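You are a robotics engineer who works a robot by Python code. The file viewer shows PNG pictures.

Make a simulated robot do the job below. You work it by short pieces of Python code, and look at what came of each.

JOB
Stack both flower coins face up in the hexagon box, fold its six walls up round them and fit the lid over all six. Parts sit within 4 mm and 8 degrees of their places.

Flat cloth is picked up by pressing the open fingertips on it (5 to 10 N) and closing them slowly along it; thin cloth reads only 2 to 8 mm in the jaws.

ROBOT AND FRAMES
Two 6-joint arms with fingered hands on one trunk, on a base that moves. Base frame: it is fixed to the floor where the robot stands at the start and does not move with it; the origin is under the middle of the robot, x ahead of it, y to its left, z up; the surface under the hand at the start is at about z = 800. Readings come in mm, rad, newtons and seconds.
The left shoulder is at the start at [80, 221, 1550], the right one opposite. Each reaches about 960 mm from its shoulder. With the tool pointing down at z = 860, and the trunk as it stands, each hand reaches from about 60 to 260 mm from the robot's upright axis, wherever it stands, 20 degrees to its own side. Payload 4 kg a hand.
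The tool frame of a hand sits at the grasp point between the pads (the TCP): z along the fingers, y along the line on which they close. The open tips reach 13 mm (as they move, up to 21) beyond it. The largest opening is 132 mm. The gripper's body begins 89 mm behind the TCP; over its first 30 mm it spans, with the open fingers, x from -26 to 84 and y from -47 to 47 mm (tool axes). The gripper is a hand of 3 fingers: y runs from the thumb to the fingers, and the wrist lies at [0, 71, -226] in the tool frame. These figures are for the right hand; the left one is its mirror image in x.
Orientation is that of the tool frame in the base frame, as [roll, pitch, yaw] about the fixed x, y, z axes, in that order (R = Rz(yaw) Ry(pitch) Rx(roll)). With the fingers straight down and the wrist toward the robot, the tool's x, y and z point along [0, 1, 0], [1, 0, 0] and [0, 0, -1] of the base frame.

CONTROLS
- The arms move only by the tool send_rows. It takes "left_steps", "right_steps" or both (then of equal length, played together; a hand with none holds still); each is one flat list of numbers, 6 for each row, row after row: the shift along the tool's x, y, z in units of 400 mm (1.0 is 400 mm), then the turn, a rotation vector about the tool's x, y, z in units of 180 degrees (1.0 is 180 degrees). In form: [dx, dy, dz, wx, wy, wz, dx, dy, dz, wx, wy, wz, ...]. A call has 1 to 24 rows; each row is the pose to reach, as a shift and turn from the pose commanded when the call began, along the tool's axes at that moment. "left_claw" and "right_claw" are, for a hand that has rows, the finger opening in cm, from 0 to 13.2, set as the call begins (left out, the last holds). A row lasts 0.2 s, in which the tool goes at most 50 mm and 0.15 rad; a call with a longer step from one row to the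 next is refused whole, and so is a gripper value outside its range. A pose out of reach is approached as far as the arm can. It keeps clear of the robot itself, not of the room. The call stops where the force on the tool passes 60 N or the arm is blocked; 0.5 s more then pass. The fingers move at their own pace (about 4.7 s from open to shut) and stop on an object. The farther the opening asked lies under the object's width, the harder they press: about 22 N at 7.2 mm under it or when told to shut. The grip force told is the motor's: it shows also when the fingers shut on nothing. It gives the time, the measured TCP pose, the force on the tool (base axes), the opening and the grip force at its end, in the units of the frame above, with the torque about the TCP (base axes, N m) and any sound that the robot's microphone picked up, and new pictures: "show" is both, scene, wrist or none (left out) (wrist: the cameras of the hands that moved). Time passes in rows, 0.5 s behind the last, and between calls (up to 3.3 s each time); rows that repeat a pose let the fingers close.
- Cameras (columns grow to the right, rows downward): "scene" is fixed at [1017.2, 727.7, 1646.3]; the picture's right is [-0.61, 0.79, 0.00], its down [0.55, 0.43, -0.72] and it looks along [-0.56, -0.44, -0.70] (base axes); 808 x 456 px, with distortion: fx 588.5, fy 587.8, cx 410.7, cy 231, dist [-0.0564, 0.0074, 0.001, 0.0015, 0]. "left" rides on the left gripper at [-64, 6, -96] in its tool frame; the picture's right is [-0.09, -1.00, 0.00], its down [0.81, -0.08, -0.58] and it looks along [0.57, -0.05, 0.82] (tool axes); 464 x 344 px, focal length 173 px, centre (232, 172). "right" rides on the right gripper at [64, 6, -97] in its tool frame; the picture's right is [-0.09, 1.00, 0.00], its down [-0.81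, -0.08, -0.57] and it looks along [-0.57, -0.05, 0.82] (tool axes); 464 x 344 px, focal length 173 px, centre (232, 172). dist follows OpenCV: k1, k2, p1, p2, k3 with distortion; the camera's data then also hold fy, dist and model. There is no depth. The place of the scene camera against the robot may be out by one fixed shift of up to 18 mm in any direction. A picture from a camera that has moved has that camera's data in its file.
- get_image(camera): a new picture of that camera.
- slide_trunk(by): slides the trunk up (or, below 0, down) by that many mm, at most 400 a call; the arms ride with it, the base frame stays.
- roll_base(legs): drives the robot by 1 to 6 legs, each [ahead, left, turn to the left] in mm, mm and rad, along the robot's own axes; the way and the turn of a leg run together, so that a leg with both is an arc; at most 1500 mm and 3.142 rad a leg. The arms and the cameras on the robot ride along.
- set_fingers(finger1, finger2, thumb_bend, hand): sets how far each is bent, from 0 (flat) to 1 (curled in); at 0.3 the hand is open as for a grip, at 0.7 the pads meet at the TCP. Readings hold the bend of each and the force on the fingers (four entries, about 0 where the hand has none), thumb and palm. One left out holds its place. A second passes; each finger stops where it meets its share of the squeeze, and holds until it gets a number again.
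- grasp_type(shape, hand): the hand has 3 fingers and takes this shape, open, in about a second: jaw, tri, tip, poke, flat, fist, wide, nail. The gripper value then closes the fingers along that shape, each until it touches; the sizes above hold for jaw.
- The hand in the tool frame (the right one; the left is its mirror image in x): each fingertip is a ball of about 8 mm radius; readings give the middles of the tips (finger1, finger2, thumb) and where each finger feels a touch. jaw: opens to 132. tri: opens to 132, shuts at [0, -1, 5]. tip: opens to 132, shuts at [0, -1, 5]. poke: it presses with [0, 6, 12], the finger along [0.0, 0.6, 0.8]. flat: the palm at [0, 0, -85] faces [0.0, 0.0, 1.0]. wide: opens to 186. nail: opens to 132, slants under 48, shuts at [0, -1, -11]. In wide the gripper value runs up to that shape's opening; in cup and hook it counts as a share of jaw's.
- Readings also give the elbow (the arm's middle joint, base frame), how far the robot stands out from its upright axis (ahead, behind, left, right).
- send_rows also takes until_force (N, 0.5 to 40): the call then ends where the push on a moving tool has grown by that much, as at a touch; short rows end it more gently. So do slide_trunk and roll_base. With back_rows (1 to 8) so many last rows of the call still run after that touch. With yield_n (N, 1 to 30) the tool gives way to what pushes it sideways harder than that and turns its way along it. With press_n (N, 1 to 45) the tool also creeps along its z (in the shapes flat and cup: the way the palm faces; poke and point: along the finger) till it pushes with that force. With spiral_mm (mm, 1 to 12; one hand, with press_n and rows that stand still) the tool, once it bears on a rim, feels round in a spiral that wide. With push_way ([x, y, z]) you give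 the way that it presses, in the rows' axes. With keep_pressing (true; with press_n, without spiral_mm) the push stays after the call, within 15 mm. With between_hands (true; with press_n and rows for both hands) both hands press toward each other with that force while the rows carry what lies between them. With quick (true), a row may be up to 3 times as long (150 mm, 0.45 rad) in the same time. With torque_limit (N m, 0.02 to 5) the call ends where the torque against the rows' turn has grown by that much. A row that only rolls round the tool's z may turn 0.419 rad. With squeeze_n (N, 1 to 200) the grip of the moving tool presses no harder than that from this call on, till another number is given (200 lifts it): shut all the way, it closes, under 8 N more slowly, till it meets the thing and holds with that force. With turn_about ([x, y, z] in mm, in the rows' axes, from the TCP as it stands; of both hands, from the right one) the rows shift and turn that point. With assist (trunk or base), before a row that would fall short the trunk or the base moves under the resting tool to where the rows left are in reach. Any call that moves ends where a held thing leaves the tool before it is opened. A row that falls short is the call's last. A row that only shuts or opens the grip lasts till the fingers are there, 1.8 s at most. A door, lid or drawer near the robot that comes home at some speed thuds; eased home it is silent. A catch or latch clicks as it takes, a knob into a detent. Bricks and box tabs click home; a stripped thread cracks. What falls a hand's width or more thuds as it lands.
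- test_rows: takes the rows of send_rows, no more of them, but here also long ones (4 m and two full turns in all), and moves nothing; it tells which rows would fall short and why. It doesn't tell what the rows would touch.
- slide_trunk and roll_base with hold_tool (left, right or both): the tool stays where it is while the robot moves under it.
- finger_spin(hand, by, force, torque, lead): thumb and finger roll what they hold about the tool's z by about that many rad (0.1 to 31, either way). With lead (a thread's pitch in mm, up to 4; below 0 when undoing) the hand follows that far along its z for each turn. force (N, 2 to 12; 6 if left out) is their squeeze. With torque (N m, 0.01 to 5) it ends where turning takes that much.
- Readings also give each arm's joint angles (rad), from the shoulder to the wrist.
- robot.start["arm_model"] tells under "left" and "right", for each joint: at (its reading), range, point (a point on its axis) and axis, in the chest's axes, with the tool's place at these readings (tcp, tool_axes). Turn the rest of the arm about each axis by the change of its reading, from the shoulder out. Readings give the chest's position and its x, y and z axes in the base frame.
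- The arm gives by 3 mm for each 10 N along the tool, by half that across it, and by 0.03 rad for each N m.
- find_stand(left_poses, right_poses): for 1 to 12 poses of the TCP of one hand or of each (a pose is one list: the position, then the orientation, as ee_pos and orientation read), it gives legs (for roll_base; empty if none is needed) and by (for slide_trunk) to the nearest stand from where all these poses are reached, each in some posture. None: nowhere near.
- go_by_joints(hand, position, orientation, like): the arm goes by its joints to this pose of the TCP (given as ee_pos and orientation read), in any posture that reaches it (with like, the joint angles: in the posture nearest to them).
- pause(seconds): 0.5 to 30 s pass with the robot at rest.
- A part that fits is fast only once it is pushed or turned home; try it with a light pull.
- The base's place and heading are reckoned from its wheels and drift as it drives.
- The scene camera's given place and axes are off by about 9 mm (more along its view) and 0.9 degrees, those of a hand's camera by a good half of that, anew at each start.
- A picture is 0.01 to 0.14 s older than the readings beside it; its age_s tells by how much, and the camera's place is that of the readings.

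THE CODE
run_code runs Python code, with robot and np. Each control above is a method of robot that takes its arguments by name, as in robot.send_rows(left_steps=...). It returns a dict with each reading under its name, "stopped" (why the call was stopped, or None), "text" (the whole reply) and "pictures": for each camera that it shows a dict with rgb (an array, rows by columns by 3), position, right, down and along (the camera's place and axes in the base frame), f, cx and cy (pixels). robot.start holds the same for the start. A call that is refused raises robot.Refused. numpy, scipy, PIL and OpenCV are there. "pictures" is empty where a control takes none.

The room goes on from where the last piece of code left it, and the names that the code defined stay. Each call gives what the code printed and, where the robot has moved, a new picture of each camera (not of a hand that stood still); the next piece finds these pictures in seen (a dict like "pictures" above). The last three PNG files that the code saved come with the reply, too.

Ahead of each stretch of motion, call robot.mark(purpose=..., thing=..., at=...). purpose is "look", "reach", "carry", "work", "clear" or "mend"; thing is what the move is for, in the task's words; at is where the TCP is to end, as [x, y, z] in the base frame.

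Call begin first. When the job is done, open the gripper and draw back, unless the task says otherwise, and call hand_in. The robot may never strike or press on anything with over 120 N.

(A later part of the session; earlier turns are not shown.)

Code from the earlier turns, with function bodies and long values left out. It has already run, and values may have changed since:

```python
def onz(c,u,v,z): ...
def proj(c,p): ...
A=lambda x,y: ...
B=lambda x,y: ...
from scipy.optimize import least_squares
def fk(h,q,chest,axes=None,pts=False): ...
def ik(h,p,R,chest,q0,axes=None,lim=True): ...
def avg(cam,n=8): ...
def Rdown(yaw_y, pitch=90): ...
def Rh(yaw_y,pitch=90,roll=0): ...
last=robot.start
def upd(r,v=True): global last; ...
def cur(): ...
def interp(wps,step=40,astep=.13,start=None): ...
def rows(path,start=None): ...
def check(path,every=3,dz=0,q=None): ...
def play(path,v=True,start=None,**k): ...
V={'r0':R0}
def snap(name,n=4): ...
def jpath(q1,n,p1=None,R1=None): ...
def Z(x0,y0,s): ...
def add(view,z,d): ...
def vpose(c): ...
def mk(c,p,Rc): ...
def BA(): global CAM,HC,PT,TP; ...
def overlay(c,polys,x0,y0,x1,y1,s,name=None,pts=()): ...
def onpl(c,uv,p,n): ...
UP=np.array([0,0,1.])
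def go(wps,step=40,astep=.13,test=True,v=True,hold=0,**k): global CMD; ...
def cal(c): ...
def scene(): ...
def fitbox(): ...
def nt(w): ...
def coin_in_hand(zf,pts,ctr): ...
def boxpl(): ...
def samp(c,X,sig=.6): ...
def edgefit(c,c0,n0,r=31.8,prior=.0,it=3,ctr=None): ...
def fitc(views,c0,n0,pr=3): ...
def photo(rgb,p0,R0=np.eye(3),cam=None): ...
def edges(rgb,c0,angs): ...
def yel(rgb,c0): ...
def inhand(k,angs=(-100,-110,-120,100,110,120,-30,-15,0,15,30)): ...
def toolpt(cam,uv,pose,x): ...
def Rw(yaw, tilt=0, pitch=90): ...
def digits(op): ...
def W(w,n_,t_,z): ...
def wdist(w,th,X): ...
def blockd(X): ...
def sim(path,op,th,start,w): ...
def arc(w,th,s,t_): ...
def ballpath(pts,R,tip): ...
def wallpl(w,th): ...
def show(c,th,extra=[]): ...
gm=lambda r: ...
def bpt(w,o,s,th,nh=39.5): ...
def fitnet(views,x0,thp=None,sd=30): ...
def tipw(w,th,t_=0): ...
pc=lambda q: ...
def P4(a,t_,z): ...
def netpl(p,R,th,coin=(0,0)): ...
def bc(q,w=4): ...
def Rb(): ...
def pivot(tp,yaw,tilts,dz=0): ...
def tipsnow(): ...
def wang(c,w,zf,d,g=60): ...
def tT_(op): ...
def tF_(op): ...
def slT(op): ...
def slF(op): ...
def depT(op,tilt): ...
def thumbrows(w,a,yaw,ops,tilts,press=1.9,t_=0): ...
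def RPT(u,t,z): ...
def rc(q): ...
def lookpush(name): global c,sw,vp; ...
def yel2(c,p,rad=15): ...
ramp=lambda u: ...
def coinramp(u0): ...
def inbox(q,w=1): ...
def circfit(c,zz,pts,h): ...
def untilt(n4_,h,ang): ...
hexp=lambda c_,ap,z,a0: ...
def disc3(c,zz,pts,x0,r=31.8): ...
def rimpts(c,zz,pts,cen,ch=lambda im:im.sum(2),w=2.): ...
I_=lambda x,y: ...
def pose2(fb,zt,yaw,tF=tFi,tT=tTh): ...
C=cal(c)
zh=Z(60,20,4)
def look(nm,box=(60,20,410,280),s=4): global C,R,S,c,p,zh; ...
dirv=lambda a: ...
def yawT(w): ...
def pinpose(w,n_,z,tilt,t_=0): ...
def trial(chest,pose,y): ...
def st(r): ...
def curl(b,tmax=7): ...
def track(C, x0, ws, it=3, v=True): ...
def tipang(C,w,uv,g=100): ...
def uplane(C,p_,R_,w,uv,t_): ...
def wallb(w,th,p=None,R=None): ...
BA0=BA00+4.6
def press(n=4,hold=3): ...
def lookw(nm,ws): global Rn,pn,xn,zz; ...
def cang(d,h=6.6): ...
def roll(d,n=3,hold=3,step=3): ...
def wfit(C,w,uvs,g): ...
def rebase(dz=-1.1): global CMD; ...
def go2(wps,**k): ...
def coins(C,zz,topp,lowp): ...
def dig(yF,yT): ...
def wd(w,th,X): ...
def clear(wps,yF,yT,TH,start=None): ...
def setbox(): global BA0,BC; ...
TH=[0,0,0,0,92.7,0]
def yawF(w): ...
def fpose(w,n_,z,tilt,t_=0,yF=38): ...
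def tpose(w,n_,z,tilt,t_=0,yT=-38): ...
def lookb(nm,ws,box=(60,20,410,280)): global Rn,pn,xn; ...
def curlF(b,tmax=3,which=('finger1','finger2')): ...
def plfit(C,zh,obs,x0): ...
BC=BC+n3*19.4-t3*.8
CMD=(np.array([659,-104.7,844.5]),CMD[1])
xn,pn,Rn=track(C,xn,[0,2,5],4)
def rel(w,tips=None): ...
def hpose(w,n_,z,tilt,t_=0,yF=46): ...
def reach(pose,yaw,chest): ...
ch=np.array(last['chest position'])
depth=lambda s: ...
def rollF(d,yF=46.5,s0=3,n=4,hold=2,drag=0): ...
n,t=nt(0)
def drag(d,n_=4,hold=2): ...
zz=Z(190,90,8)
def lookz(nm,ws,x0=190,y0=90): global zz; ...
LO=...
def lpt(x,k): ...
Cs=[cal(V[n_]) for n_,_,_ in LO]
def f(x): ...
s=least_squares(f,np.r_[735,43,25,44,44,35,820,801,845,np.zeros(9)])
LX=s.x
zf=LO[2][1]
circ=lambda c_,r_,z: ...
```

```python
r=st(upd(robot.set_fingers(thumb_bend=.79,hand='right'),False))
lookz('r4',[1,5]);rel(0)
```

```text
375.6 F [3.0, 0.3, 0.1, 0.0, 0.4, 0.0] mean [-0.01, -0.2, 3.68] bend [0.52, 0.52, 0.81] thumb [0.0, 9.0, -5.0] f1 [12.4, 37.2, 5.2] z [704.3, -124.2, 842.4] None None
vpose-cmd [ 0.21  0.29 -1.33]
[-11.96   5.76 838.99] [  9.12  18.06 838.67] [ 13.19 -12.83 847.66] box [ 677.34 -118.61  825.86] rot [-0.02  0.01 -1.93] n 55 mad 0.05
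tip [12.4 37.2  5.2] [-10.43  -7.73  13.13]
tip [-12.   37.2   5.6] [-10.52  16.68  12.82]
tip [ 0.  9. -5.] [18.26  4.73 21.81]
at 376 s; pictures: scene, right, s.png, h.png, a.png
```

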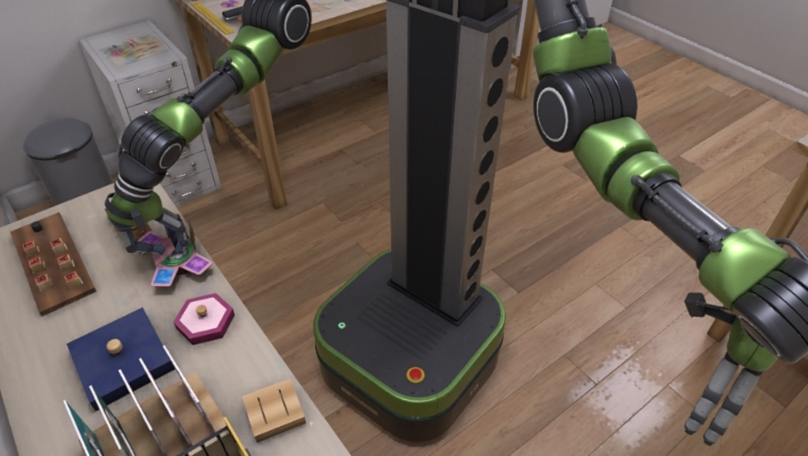

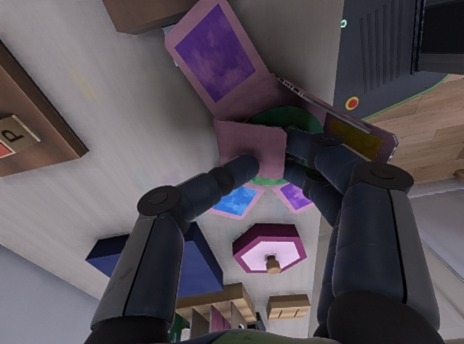

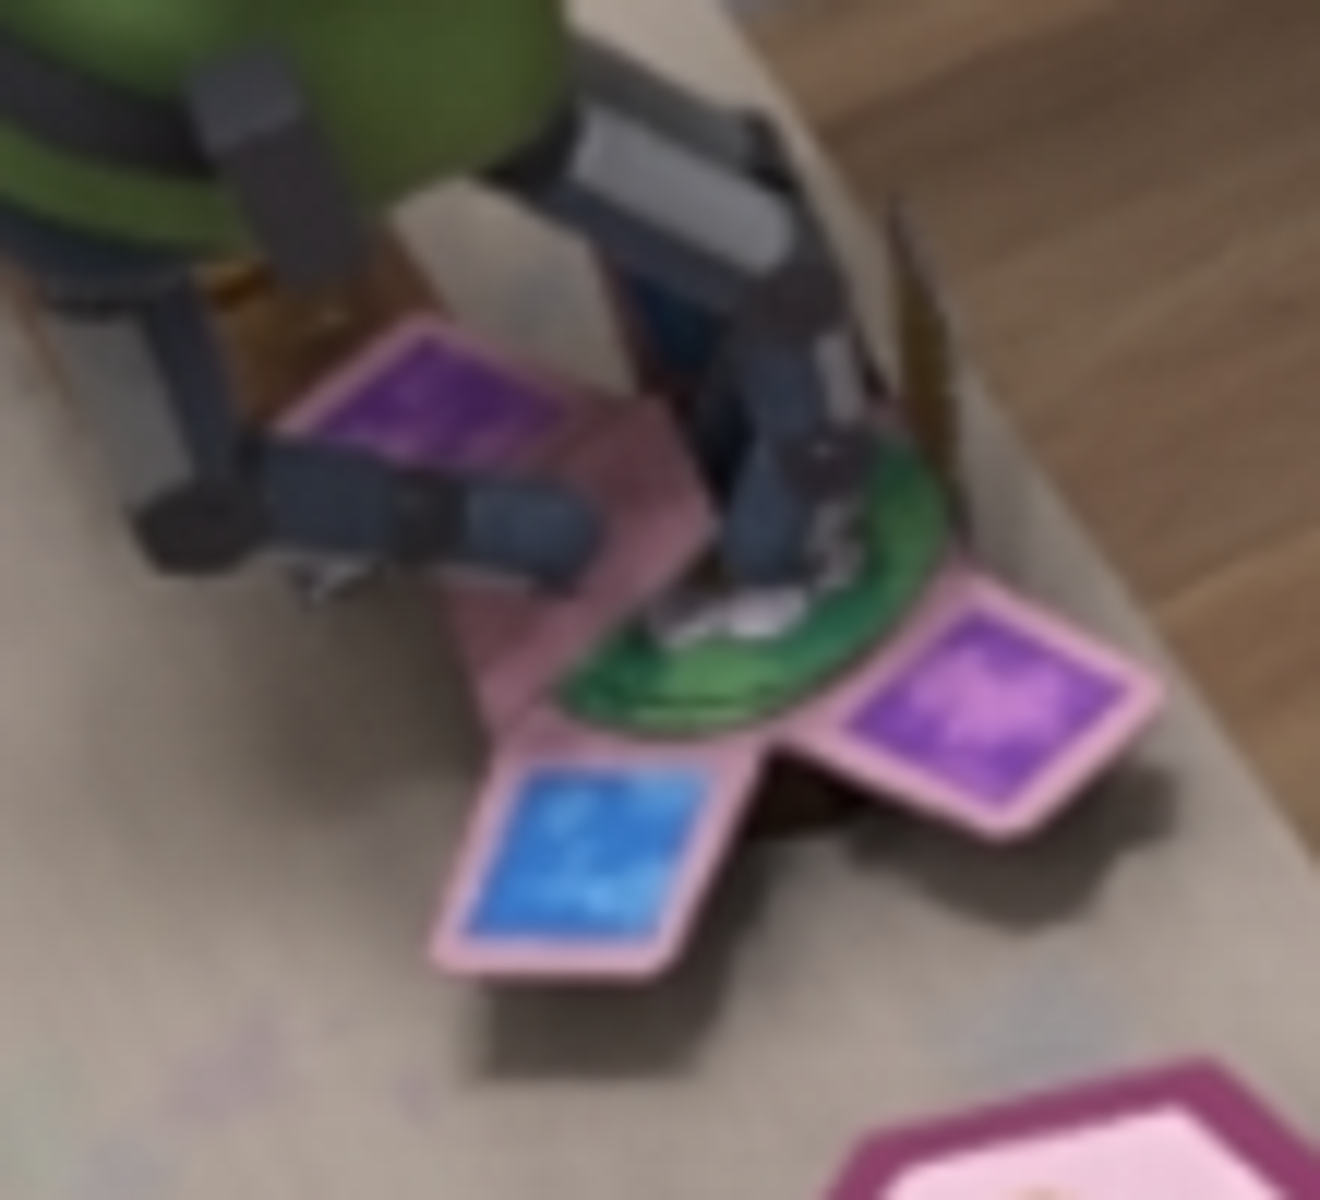

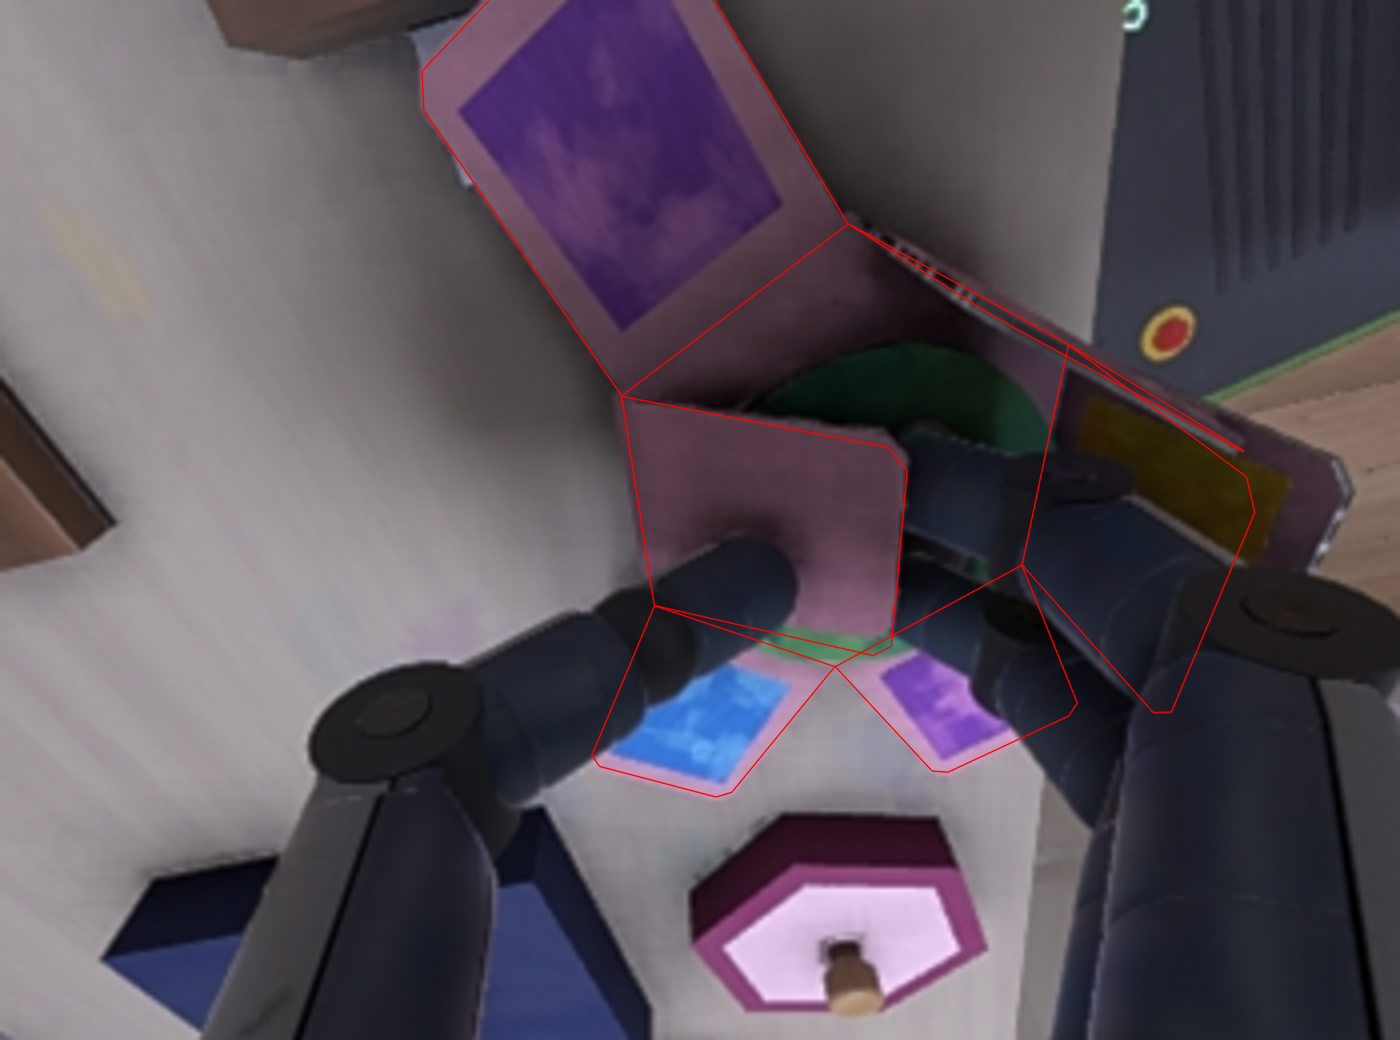

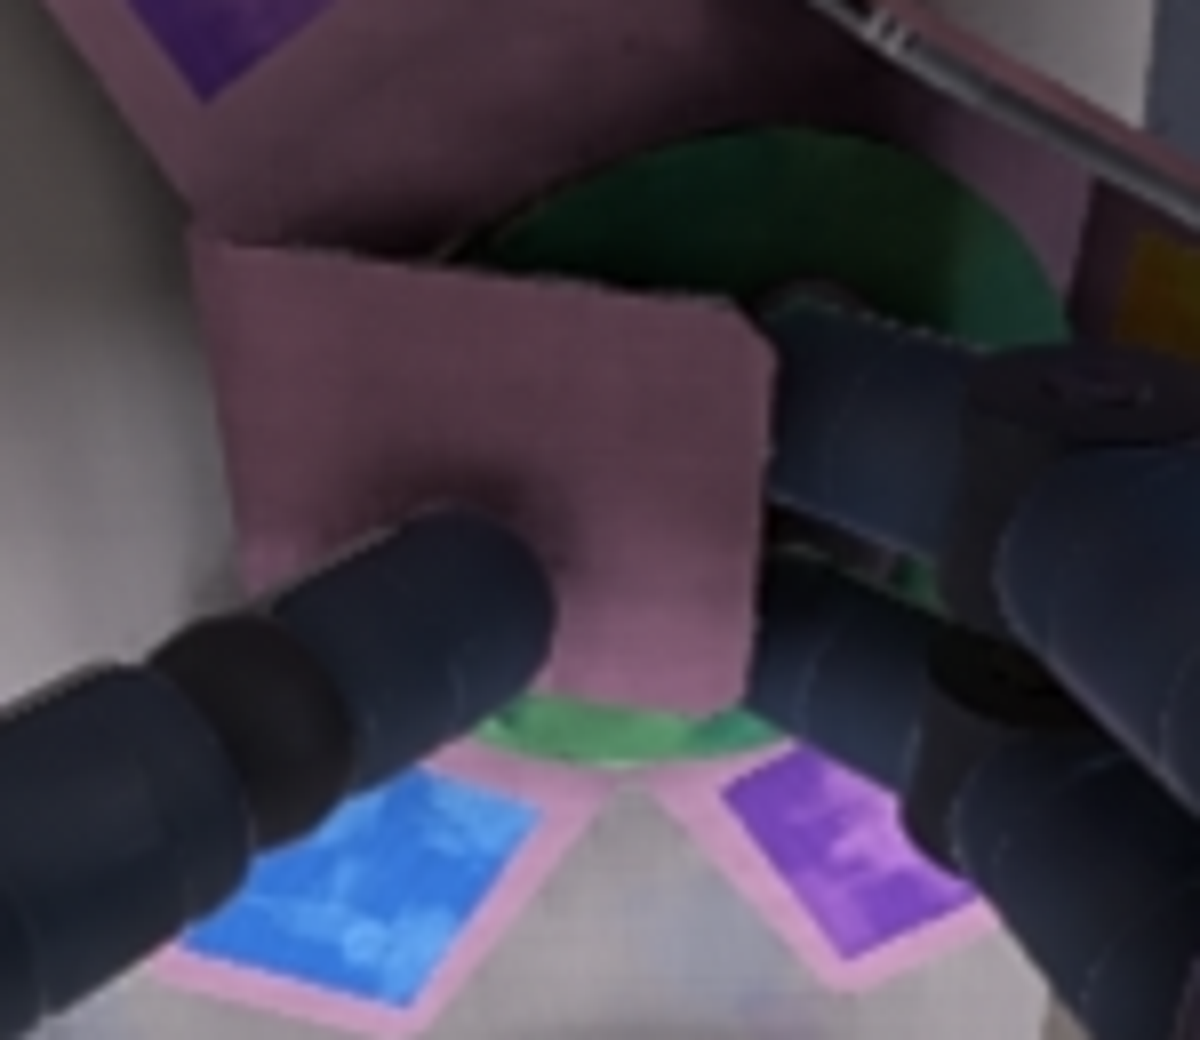

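```python
print(wfit(C,0,[zz(760,550),zz(748,680),zz(775,380),zz(600,700),zz(560,280)],146))
r=st(upd(robot.pause(seconds=5),False))
robot.mark(purpose='clear',thing='wall of the hexagon box',at=(CMD[0]+UP*8+n*8).tolist())
r=st(upd(robot.set_fingers(thumb_bend=.54,hand='right'),False))
rebase(-1)
r=st(go2([(CMD[0]+UP*5,None),(CMD[0]+UP*10+n*8,None)]))
xn[6]=88
lookb('r5',[1,5]);rel(0)
```

```text
(np.float64(148.8), array([1.1, 1.1, 1.3, 1.1, 1. ]))
380.6 F [2.3, 1.1, 0.1, 0.0, 0.2, 0.1] mean [0.41, 0.26, 3.51] bend [0.52, 0.52, 0.8] thumb [0.7, 10.6, -4.9] f1 [12.4, 37.2, 5.2] z [704.1, -124.3, 842.3] None None
381.8 F [3.7, 0.1, 0.0, 0.0, 0.1, 0.0] mean [0.25, 0.1, 3.39] bend [0.52, 0.52, 0.57] thumb [0.1, -30.8, 4.7] f1 [12.4, 37.2, 5.2] z [704.0, -124.3, 843.4] None None
  read-cmd [-1.71 -1.25 -0.07] [ 0.03 -0.16 -0.12]
382.8 F [0.0, 0.0, 0.0, 0.0, 0.0, 0.0] mean None bend [0.52, 0.52, 0.55] thumb [-0.5, -33.9, 4.3] f1 [12.4, 37.2, 5.2] z [709.8, -128.7, 851.1] None None
vpose-cmd [-1.3  -1.01 -0.43]
[ -9.56  -1.15 847.43] [ 11.53  11.12 847.12] [ 37.28 -56.11 844.69] box [ 676.99 -119.29  826.2 ] rot [-0.04 -0.02 -1.95] n 70 mad 0.06
tip [12.4 37.2  5.2] [-3.17 -8.35 21.23]
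tip [-12.   37.2   5.6] [-3.24 16.05 20.93]
tip [ -0.5 -33.9   4.3] [67.85  4.71 18.46]
at 383 s; pictures: scene, right, s.png, h.png
```

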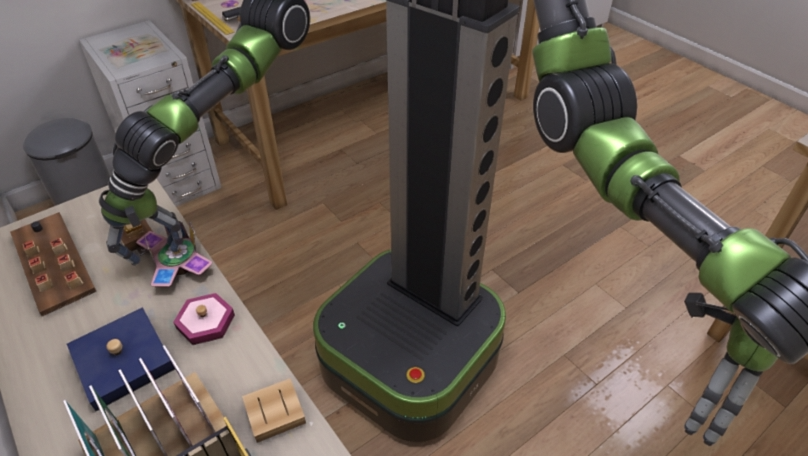

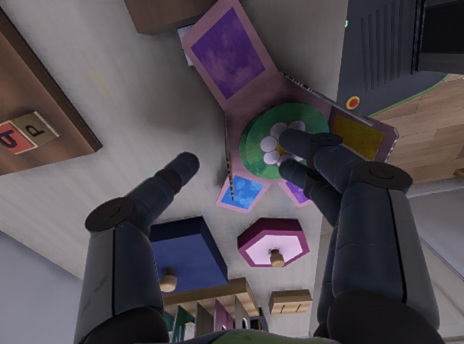

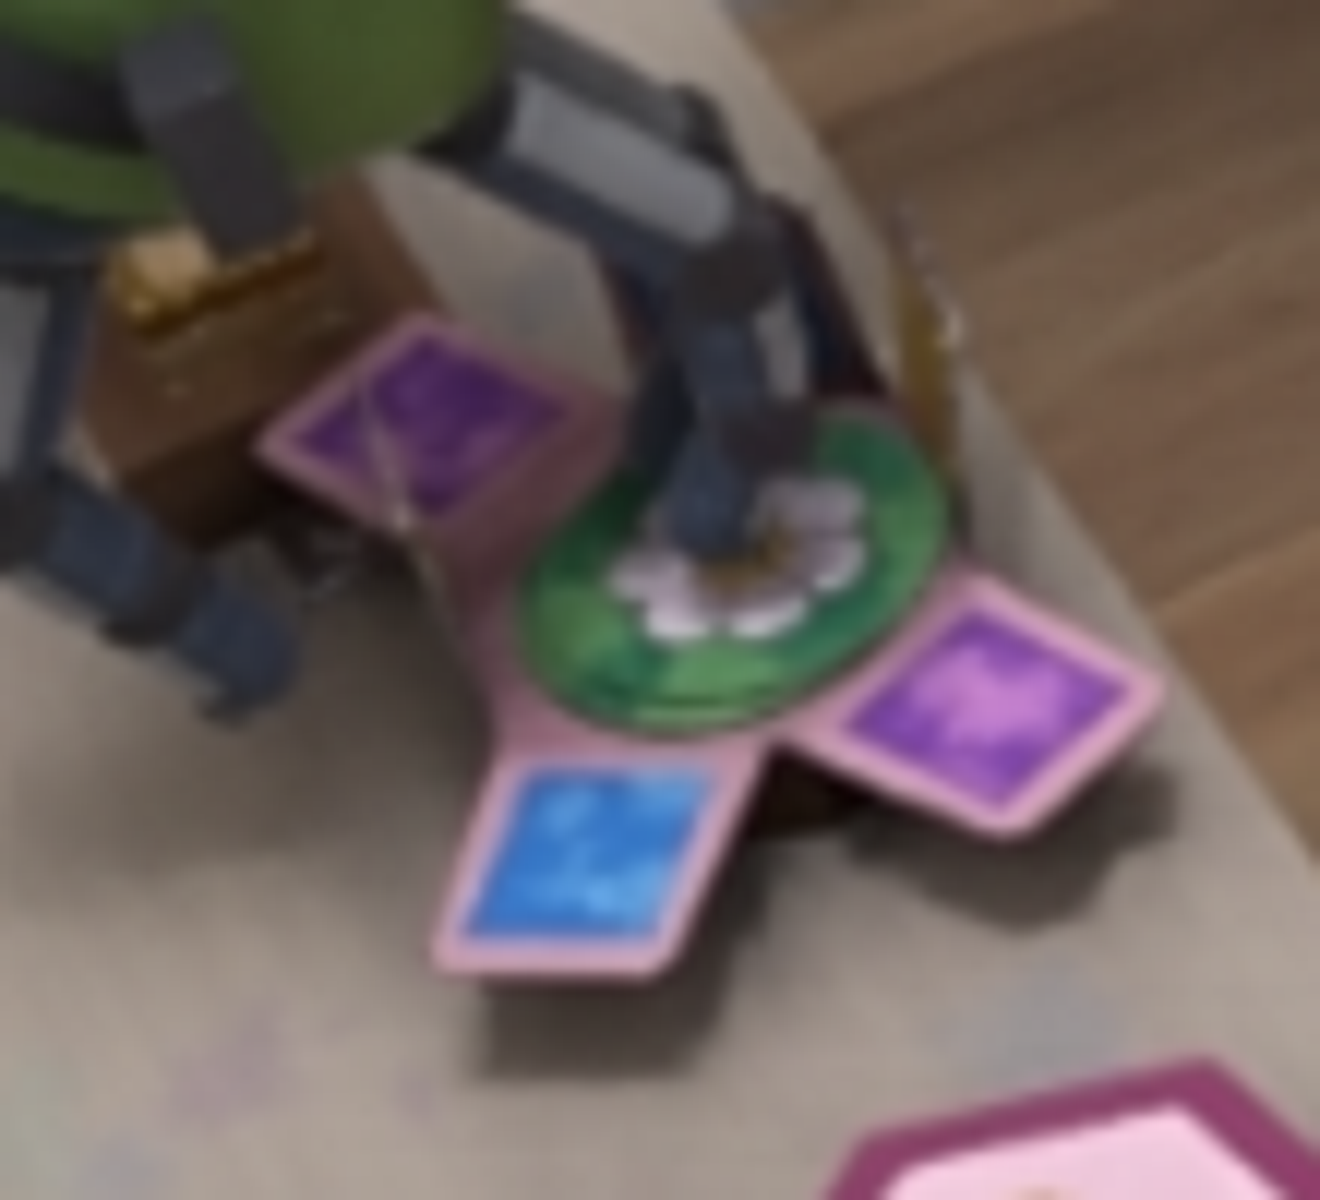

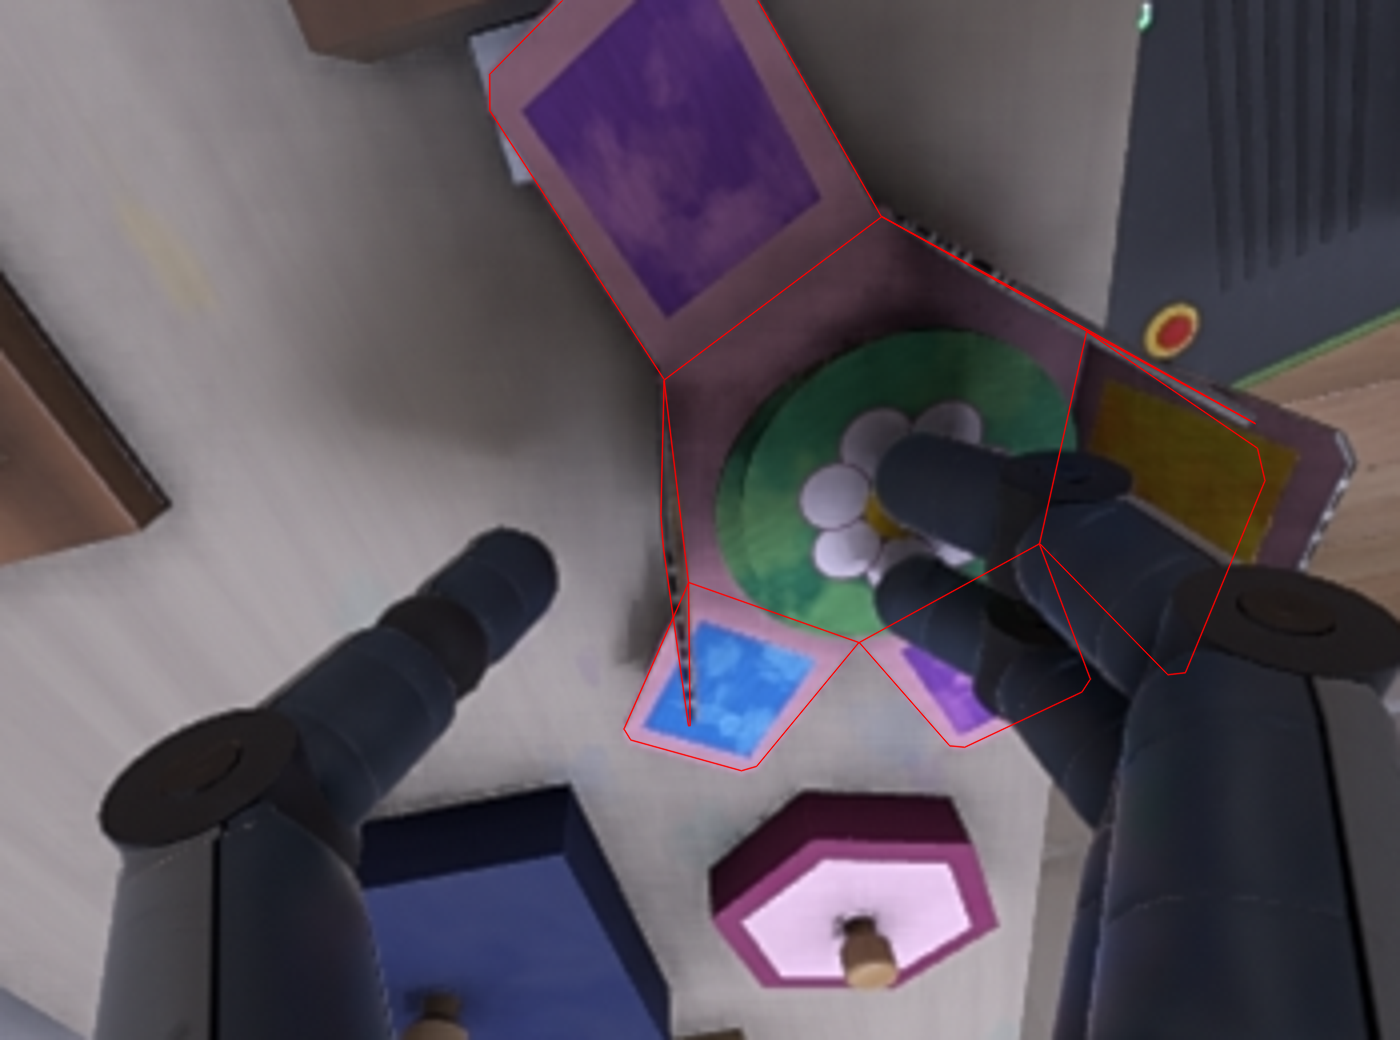

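```python
print(tipang(C,0,zh(681,630),88),tipang(C,3,zh(1335,505),80))
xn[6]=TH[0]=88.5;xn[9]=TH[3]=78.5;setbox();BC[2]=826.3
z4=Z(60,20,4);obs=[(cal(V['p7']),3,1,(781,355)),(cal(V['p7']),2,1,(813,583)),(cal(V['q0']),5,0,(803,378)),(cal(V['p7']),3,0,(778,318)),(cal(V['p7']),4,0,(543,241))]
f=lambda x:np.concatenate([proj(C_,hexp(x,36.7,826.3-(1.5 if top else 25.7),x[2])[k])[0]-z4(*uv) for C_,k,top,uv in obs])
s=least_squares(f,[680,-118,-20]);PL=s.x;print(s.x,s.fun.round(1),BC,BA0)
sv=BC.copy(),BA0
BC=np.array([690,-112,826.3]);BA0=BA0+18
ws=[hpose(5,31,42,-18,4),hpose(5,33,25,-22.5,4),hpose(5,30,18,-22.5,4),hpose(5,21,13,-22.5,4)]
clear(ws,46,-24,TH,ws[0])
for nm,ps,y in[('5h',ws[2],yawT(5)),('2F',fpose(2,97,-8,20),yawF(2)),('1F',fpose(1,97,-8,20),yawF(1)),('1h',hpose(1,33,18,-22.5),yawT(1)),('pl',(W(0,0,0,819),Rw(176,2)),176)]:
    for zc in(1530,1480,1420): print(nm,zc,round(y),*reach(ps,y,[ch[0],ch[1],zc]))
BC,BA0=sv
```

```text
89.0 78.0
[ 679.06 -119.45  -16.78] [ 1.4  0.4  0.5 -1.4 -2.6  0.  -1.3  0.4  1.3 -0.1] [ 676.99 -119.29  826.3 ] -22.304408630735384
0 walls [ 0.6 50.8 72.3 46.1  5.8 16.1] block 22 table 38.9 coin 28.0
1 walls [-0.9 41.5 66.8 43.9  4.8  3.7] block 10 table 16.7 coin 11.0
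2 walls [-1.2 36.3 61.8 40.5  4.2  2.7] block 9 table 9.7 coin 4.0
3 walls [-0.8 28.8 51.9 34.3  4.4  0.4] block 9 table 4.7 coin -1.0
5h 1530 116 [ 0.09  0.38  0.    0.92 -0.29 -1.15 -2.01] 2.8250332435083297e-13
5h 1480 116 [ 0.09  0.32  0.    1.15 -0.27 -1.32 -2.06] 3.01425425331886e-13
5h 1420 116 [ 0.09  0.3   0.    1.36 -0.26 -1.5  -2.11] 3.852274092702137e-13
2F 1530 116 [-0.57  0.19  0.    1.05 -1.04 -1.51 -1.23] 1.9000963946350643e-13
2F 1480 116 [-0.57  0.14  0.    1.28 -1.04 -1.59 -1.38] 7.605572511330253e-13
2F 1420 116 [-0.57  0.11  0.    1.49 -1.05 -1.69 -1.54] 4.858120756294139e-13
1F 1530 56 [-0.36  0.76  0.    0.21 -0.54 -1.72 -0.5 ] 42.11563403629512
1F 1480 56 [-0.36  0.82  0.    0.21 -0.55 -1.85 -0.54] 21.426083509717795
1F 1420 56 [-0.36  0.82  0.    0.35 -0.59 -2.04 -0.64] 1.2995508673779595e-13
1h 1530 -124 [-0.24  0.47  0.    0.77  0.24 -1.02  2.3 ] 2.0580334441033222e-13
1h 1480 -124 [-0.24  0.4   0.    1.04  0.22 -1.22  2.35] 5.712300063343692e-11
1h 1420 -124 [-0.24  0.37  0.    1.26  0.21 -1.4   2.4 ] 1.4729771764527068e-11
pl 1530 176 [-0.13  0.02  0.    1.32 -0.22 -0.63 -2.82] 3.3394246208296e-13
pl 1480 176 [-0.13 -0.02  0.    1.51 -0.18 -0.78 -2.87] 3.368540763030199e-13
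pl 1420 176 [-0.13 -0.03  0.    1.71 -0.16 -0.96 -2.91] 1.543397500960047e-11
at 383 s; pictures: none, as the robot has not moved
```

```python
rebase(0)
print(last['right joints allow a turn about the tool\'s z of'])
for yw in(163,175,178,181,184):
    path=interp([(np.array([693,-111,821.]),Rw(yw,2))],40,.13,CMD)
    print(yw,robot.test_rows(right_steps=rows(path,CMD))['text'][:200])
```

```text
[5.76, -0.349]
163 every row is in reach
right fingertips at the last pose, as now bent (base frame): [[655.0, -112.0, 815.0], [661.0, -88.0, 815.0], [727.0, -121.0, 818.0]]
175 every row is in reach
right fingertips at the last pose, as now bent (base frame): [[656.0, -120.0, 815.0], [658.0, -96.0, 815.0], [728.0, -114.0, 818.0]]
178 every row is in reach
right fingertips at the last pose, as now bent (base frame): [[657.0, -122.0, 815.0], [657.0, -98.0, 815.0], [728.0, -112.0, 818.0]]
181 every row is in reach
right fingertips at the last pose, as now bent (base frame): [[658.0, -124.0, 815.0], [656.0, -100.0, 815.0], [728.0, -110.0, 818.0]]
184 every row is in reach
right fingertips at the last pose, as now bent (base frame): [[658.0, -126.0, 815.0], [656.0, -102.0, 815.0], [728.0, -109.0, 818.0]]
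at 383 s; pictures: scene
```

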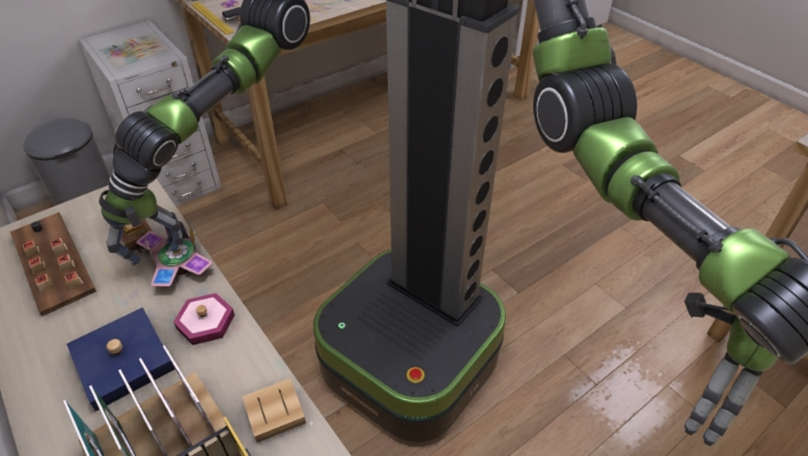

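```python
yP=PL[2]+180;RP=Rw(yP,2);hP=dirv(yP) if len(dirv(yP))==3 else np.r_[dirv(yP),0];cP=np.array([PL[0],PL[1],820.5])
ws=[hpose(0,-3,64,-3,4,37),(cP+hP*7+UP*77,RP),(cP+hP*6+UP*12,RP)]
clear(ws[:1],40,-38,TH);clear(ws[1:2],55,-55,TH,ws[0]);clear(ws[2:]+[(cP+hP*1,RP)],61,-62,TH,ws[1])
robot.mark(purpose='reach',thing='plinth of the hexagon box',at=cP.tolist())
r=st(go([ws[0]+(15,)],v=False))
r=st(go([ws[1]+(8,),ws[2]+(13,)],v=False,right_claw=10.6))
lookb('r6',[1,2,5]);rel(0)
overlay(C,[hexp(PL,36.7,z,PL[2]) for z in(800.7,824.8)]+[wallb(w,xn[6+w]) for w in(0,3)],60,20,410,280,4,'a.png');
```

```text
0 walls [24.5 27.5 23.2 18.8 10.4 32.9] block 70 table 37.8 coin 9.5
0 walls [15.3 63.9 57.3  9.1 12.4 66.9] block 89 table 78.1 coin 50.5
0 walls [ 5.9 17.9 24.1  2.4 17.2 26.6] block 71 table 16.7 coin 54.2
1 walls [ 5.3 18.2 20.2 -6.5  9.4 26.9] block 70 table 4.7 coin 49.9
  read-cmd [-0.16  0.18  0.44] [ 0.09 -0.08  0.06]
384.0 F [0.0, 0.1, 0.1, 0.0, 0.0, 0.0] mean None bend [0.52, 0.52, 0.54] thumb [0.4, -34.9, 4.3] f1 [12.4, 37.2, 5.2] z [710.0, -128.4, 893.8] None None
  read-cmd [ 0.29 -0.89  0.6 ] [ 0.14 -0.14  0.15]
386.9 F [0.1, 0.0, 0.0, 0.0, 0.1, 0.0] mean None bend [0.38, 0.38, 0.38] thumb [-0.7, -62.1, 3.7] f1 [12.0, 60.0, 5.0] z [673.6, -118.6, 833.1] None None
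vpose-cmd [ 0.16 -1.3   1.16]
[-47.17  43.98 826.4 ] [-28.9   59.17 826.49] [ 34.2  -47.76 832.28] box [ 677.03 -119.44  825.75] rot [ 0.06 -0.17 -1.94] n 108 mad 0.07
tip [12. 60.  5.] [-61.76 -18.74   0.84]
tip [-11.7  61.7   4.9] [-65.78   4.68   0.89]
tip [ -0.7 -62.1   3.7] [58.39  5.85  6.39]
at 387 s; pictures: scene, right, s.png, h.png, a.png
```

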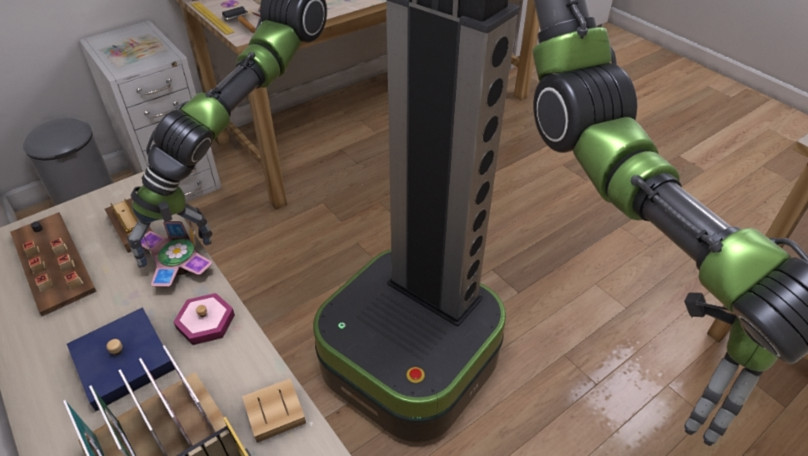

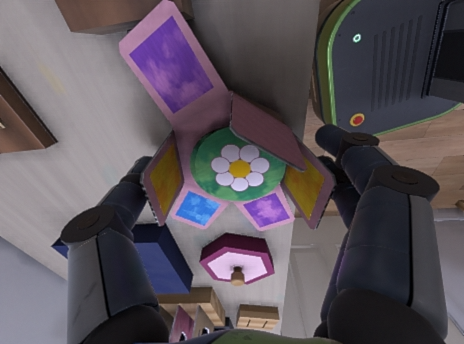

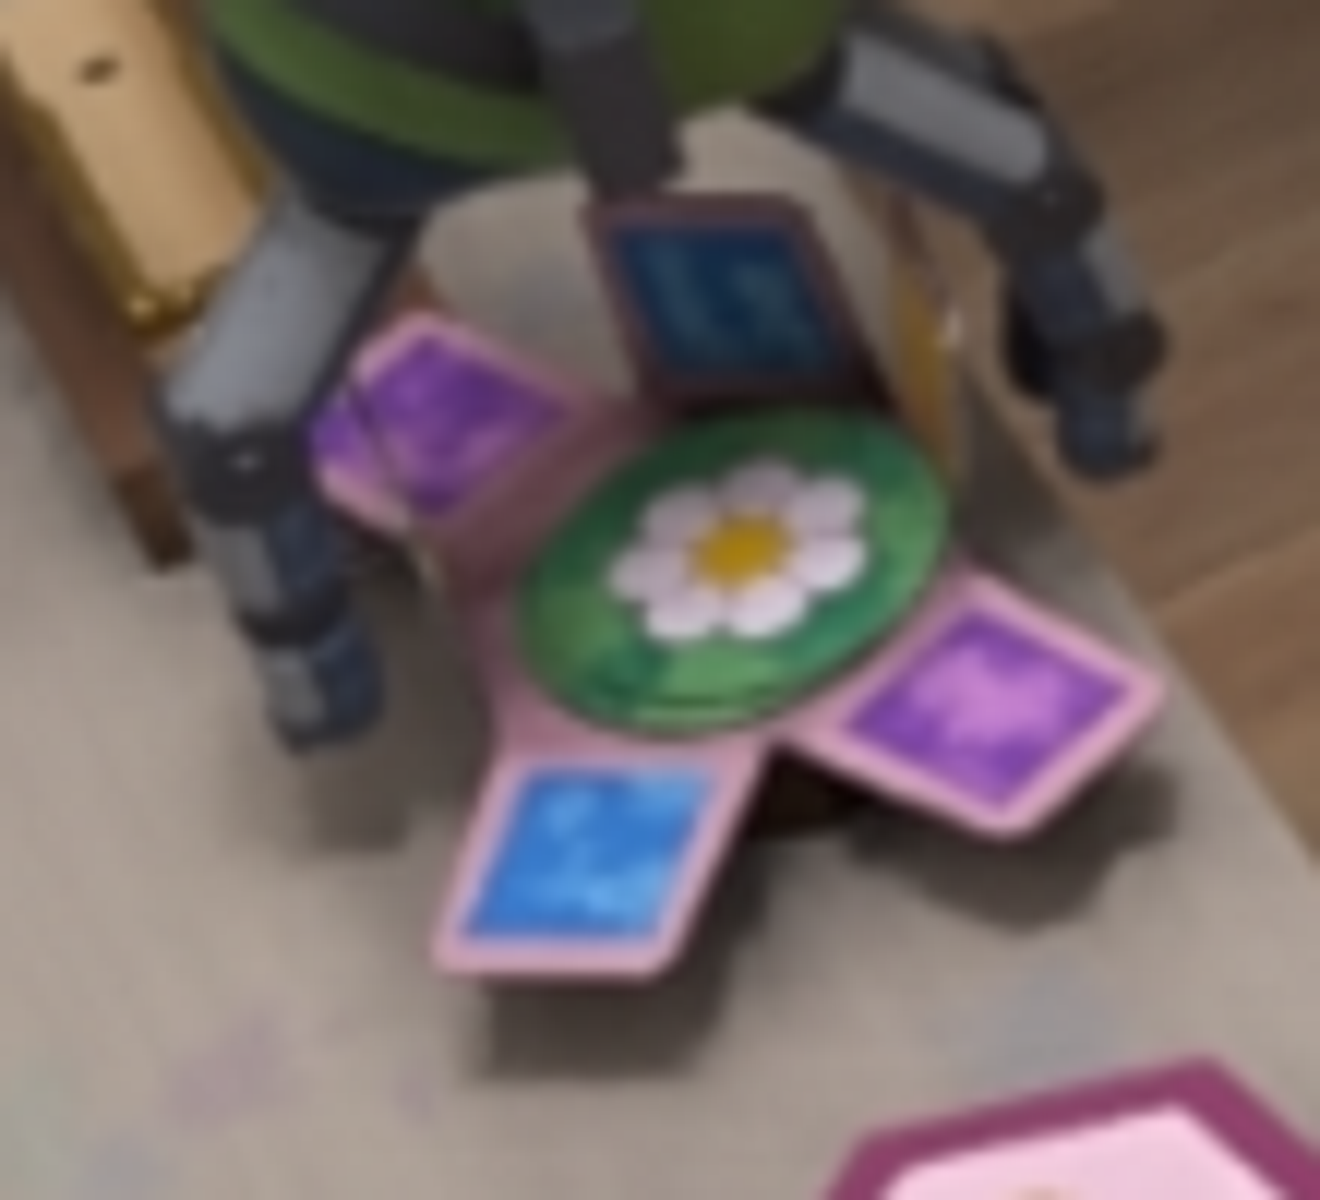

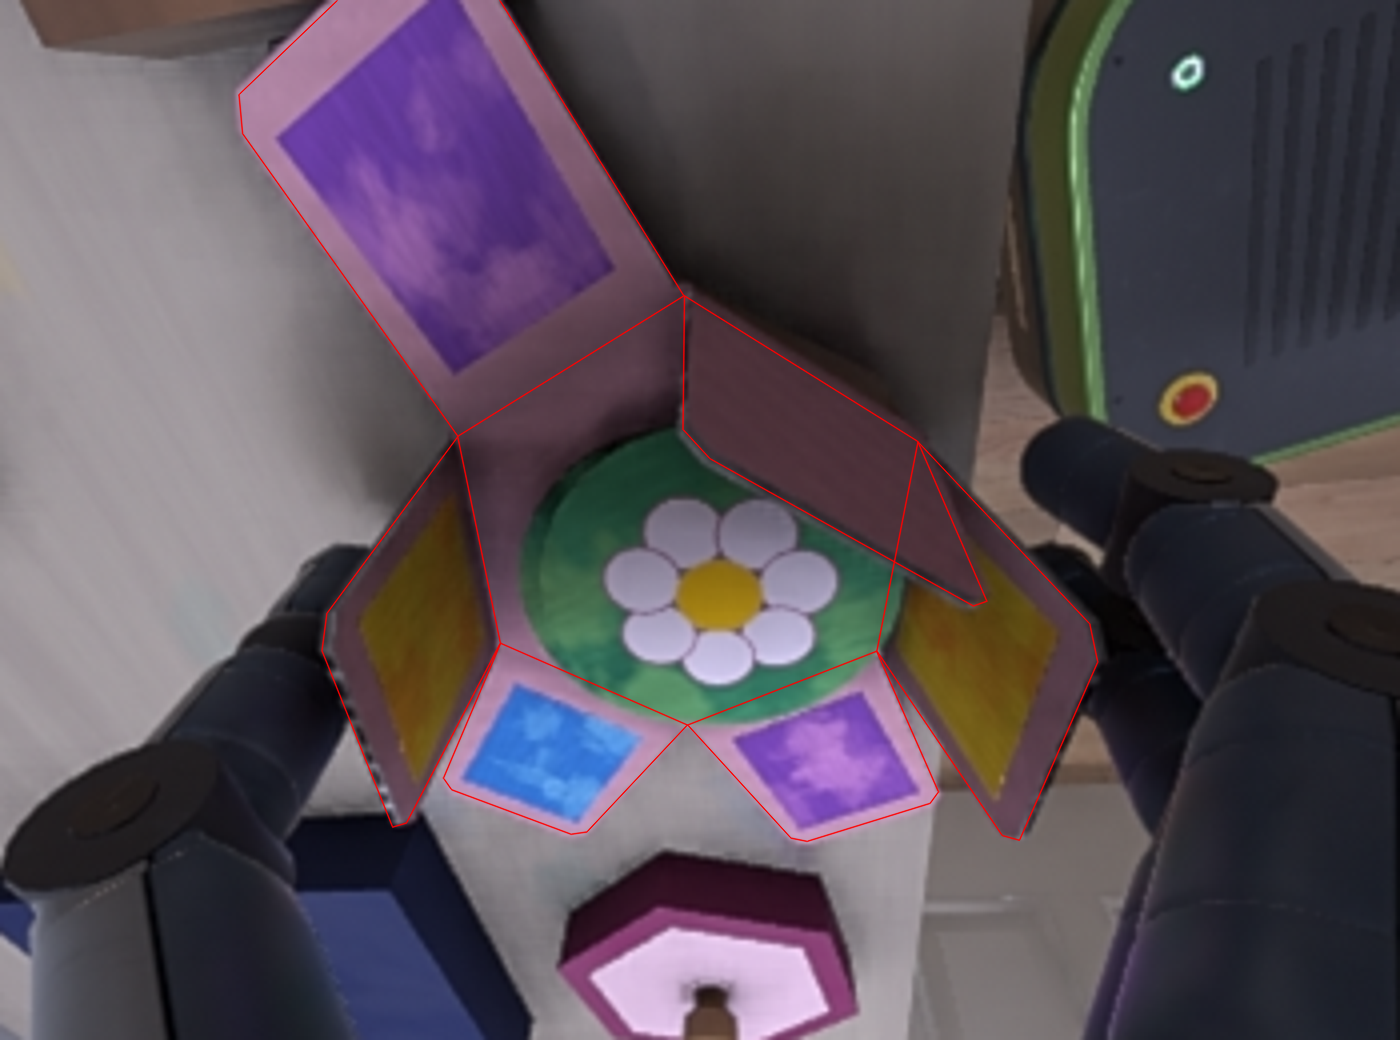

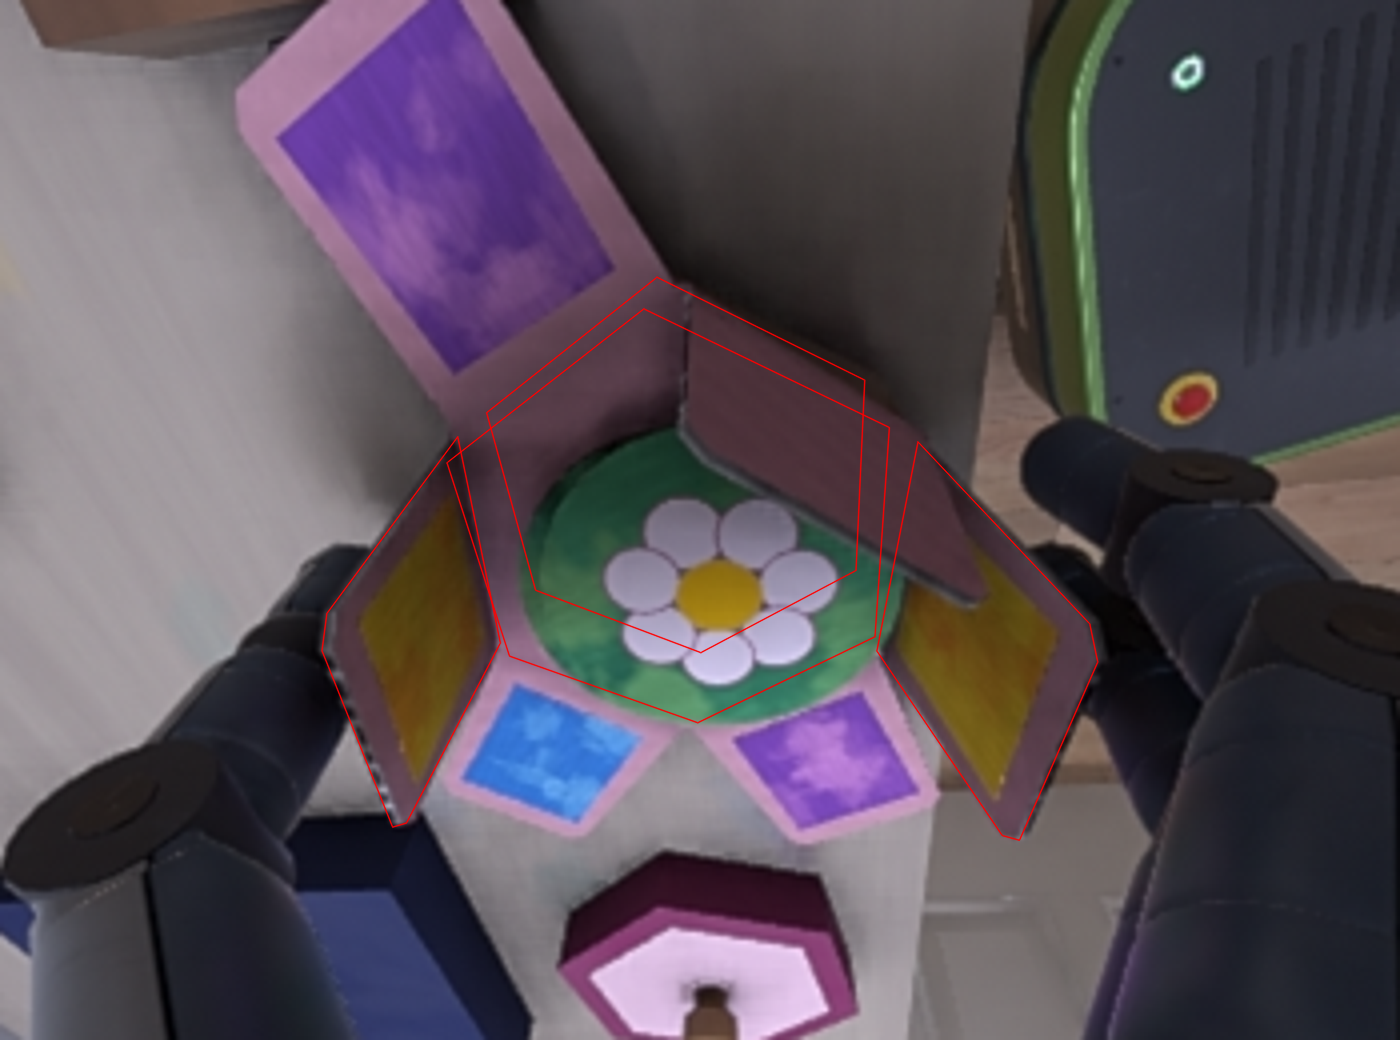

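```python
print(coins(C,zh,[(665,432),(590,475),(545,550),(548,640),(620,708),(720,727),(820,703),(885,645),(903,595)],[(521,570),(538,505),(530,625)]))
print('flower',inbox(onpl(C,zh(719,593),pn+Rn[:,2]*6.3,Rn[:,2]),0))
rebase(0);yP=161.5;RP=Rw(yP,2);cP=np.array([678,-119.1,820.3])
r=st(go([(cP+hP*3+UP*3,RP,5),(cP,RP,3)],v=False))
r=st(go([(cP,RP)],hold=8,v=False,right_claw=6.6,squeeze_n=5));print(r['right_opening'],r['right_gripper_force'])
lookb('r7',[1,2,5]);rel(0)
```

```text
top (array([2.28, 8.04]), array([ 0.6 , -0.13, -0.55,  1.08,  0.81, -0.63, -0.2 ,  0.54,  0.68])) low (array([5.38, 4.92]), array([-0.3 ,  0.16,  0.17]))
top room per wall [np.float64(5.8), np.float64(-2.3), np.float64(-8.1), np.float64(-5.8), np.float64(2.3), np.float64(8.1)]
low room per wall [np.float64(1.6), np.float64(-5.4), np.float64(-7.0), np.float64(-1.6), np.float64(5.4), np.float64(7.0)]
(array([2.28, 8.04]), array([5.38, 4.92]))
flower [-6.13  3.93  6.3 ]
  read-cmd [-0.9  2.3 -0.6] [ 0.06 -0.    0.21]
388.2 F [0.1, 0.0, 0.0, 0.0, 0.1, 0.1] mean None bend [0.38, 0.38, 0.38] thumb [-0.7, -62.1, 3.7] f1 [12.0, 60.0, 5.0] z [677.1, -116.8, 819.7] None None
  read-cmd [-1.1  2.3 -0.7] [ 0.06 -0.    0.21]
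391.1 F [2.0, 2.8, 0.1, 0.1, 4.4, 0.0] mean [-0.45, 0.03, -0.08] bend [0.48, 0.48, 0.49] thumb [0.0, -43.7, 4.4] f1 [12.0, 43.9, 4.6] z [676.9, -116.8, 819.6] None None
70.7 5.3
vpose-cmd [-1.51  1.96 -0.67]
[-33.47  31.54 813.47] [-13.82  44.07 813.39] [ 25.43 -34.32 816.78] box [ 675.4  -118.39  826.78] rot [ 0.15 -0.23 -1.96] n 108 mad 0.08
tip [12.  43.9  4.6] [-42.26 -13.51 -13.14]
tip [-11.3  43.3   4.7] [-43.29   9.78 -13.3 ]
tip [  0.  -43.7   4.4] [ 44.23   4.6  -10.15]
at 391 s; pictures: scene, right, s.png, h.png
```

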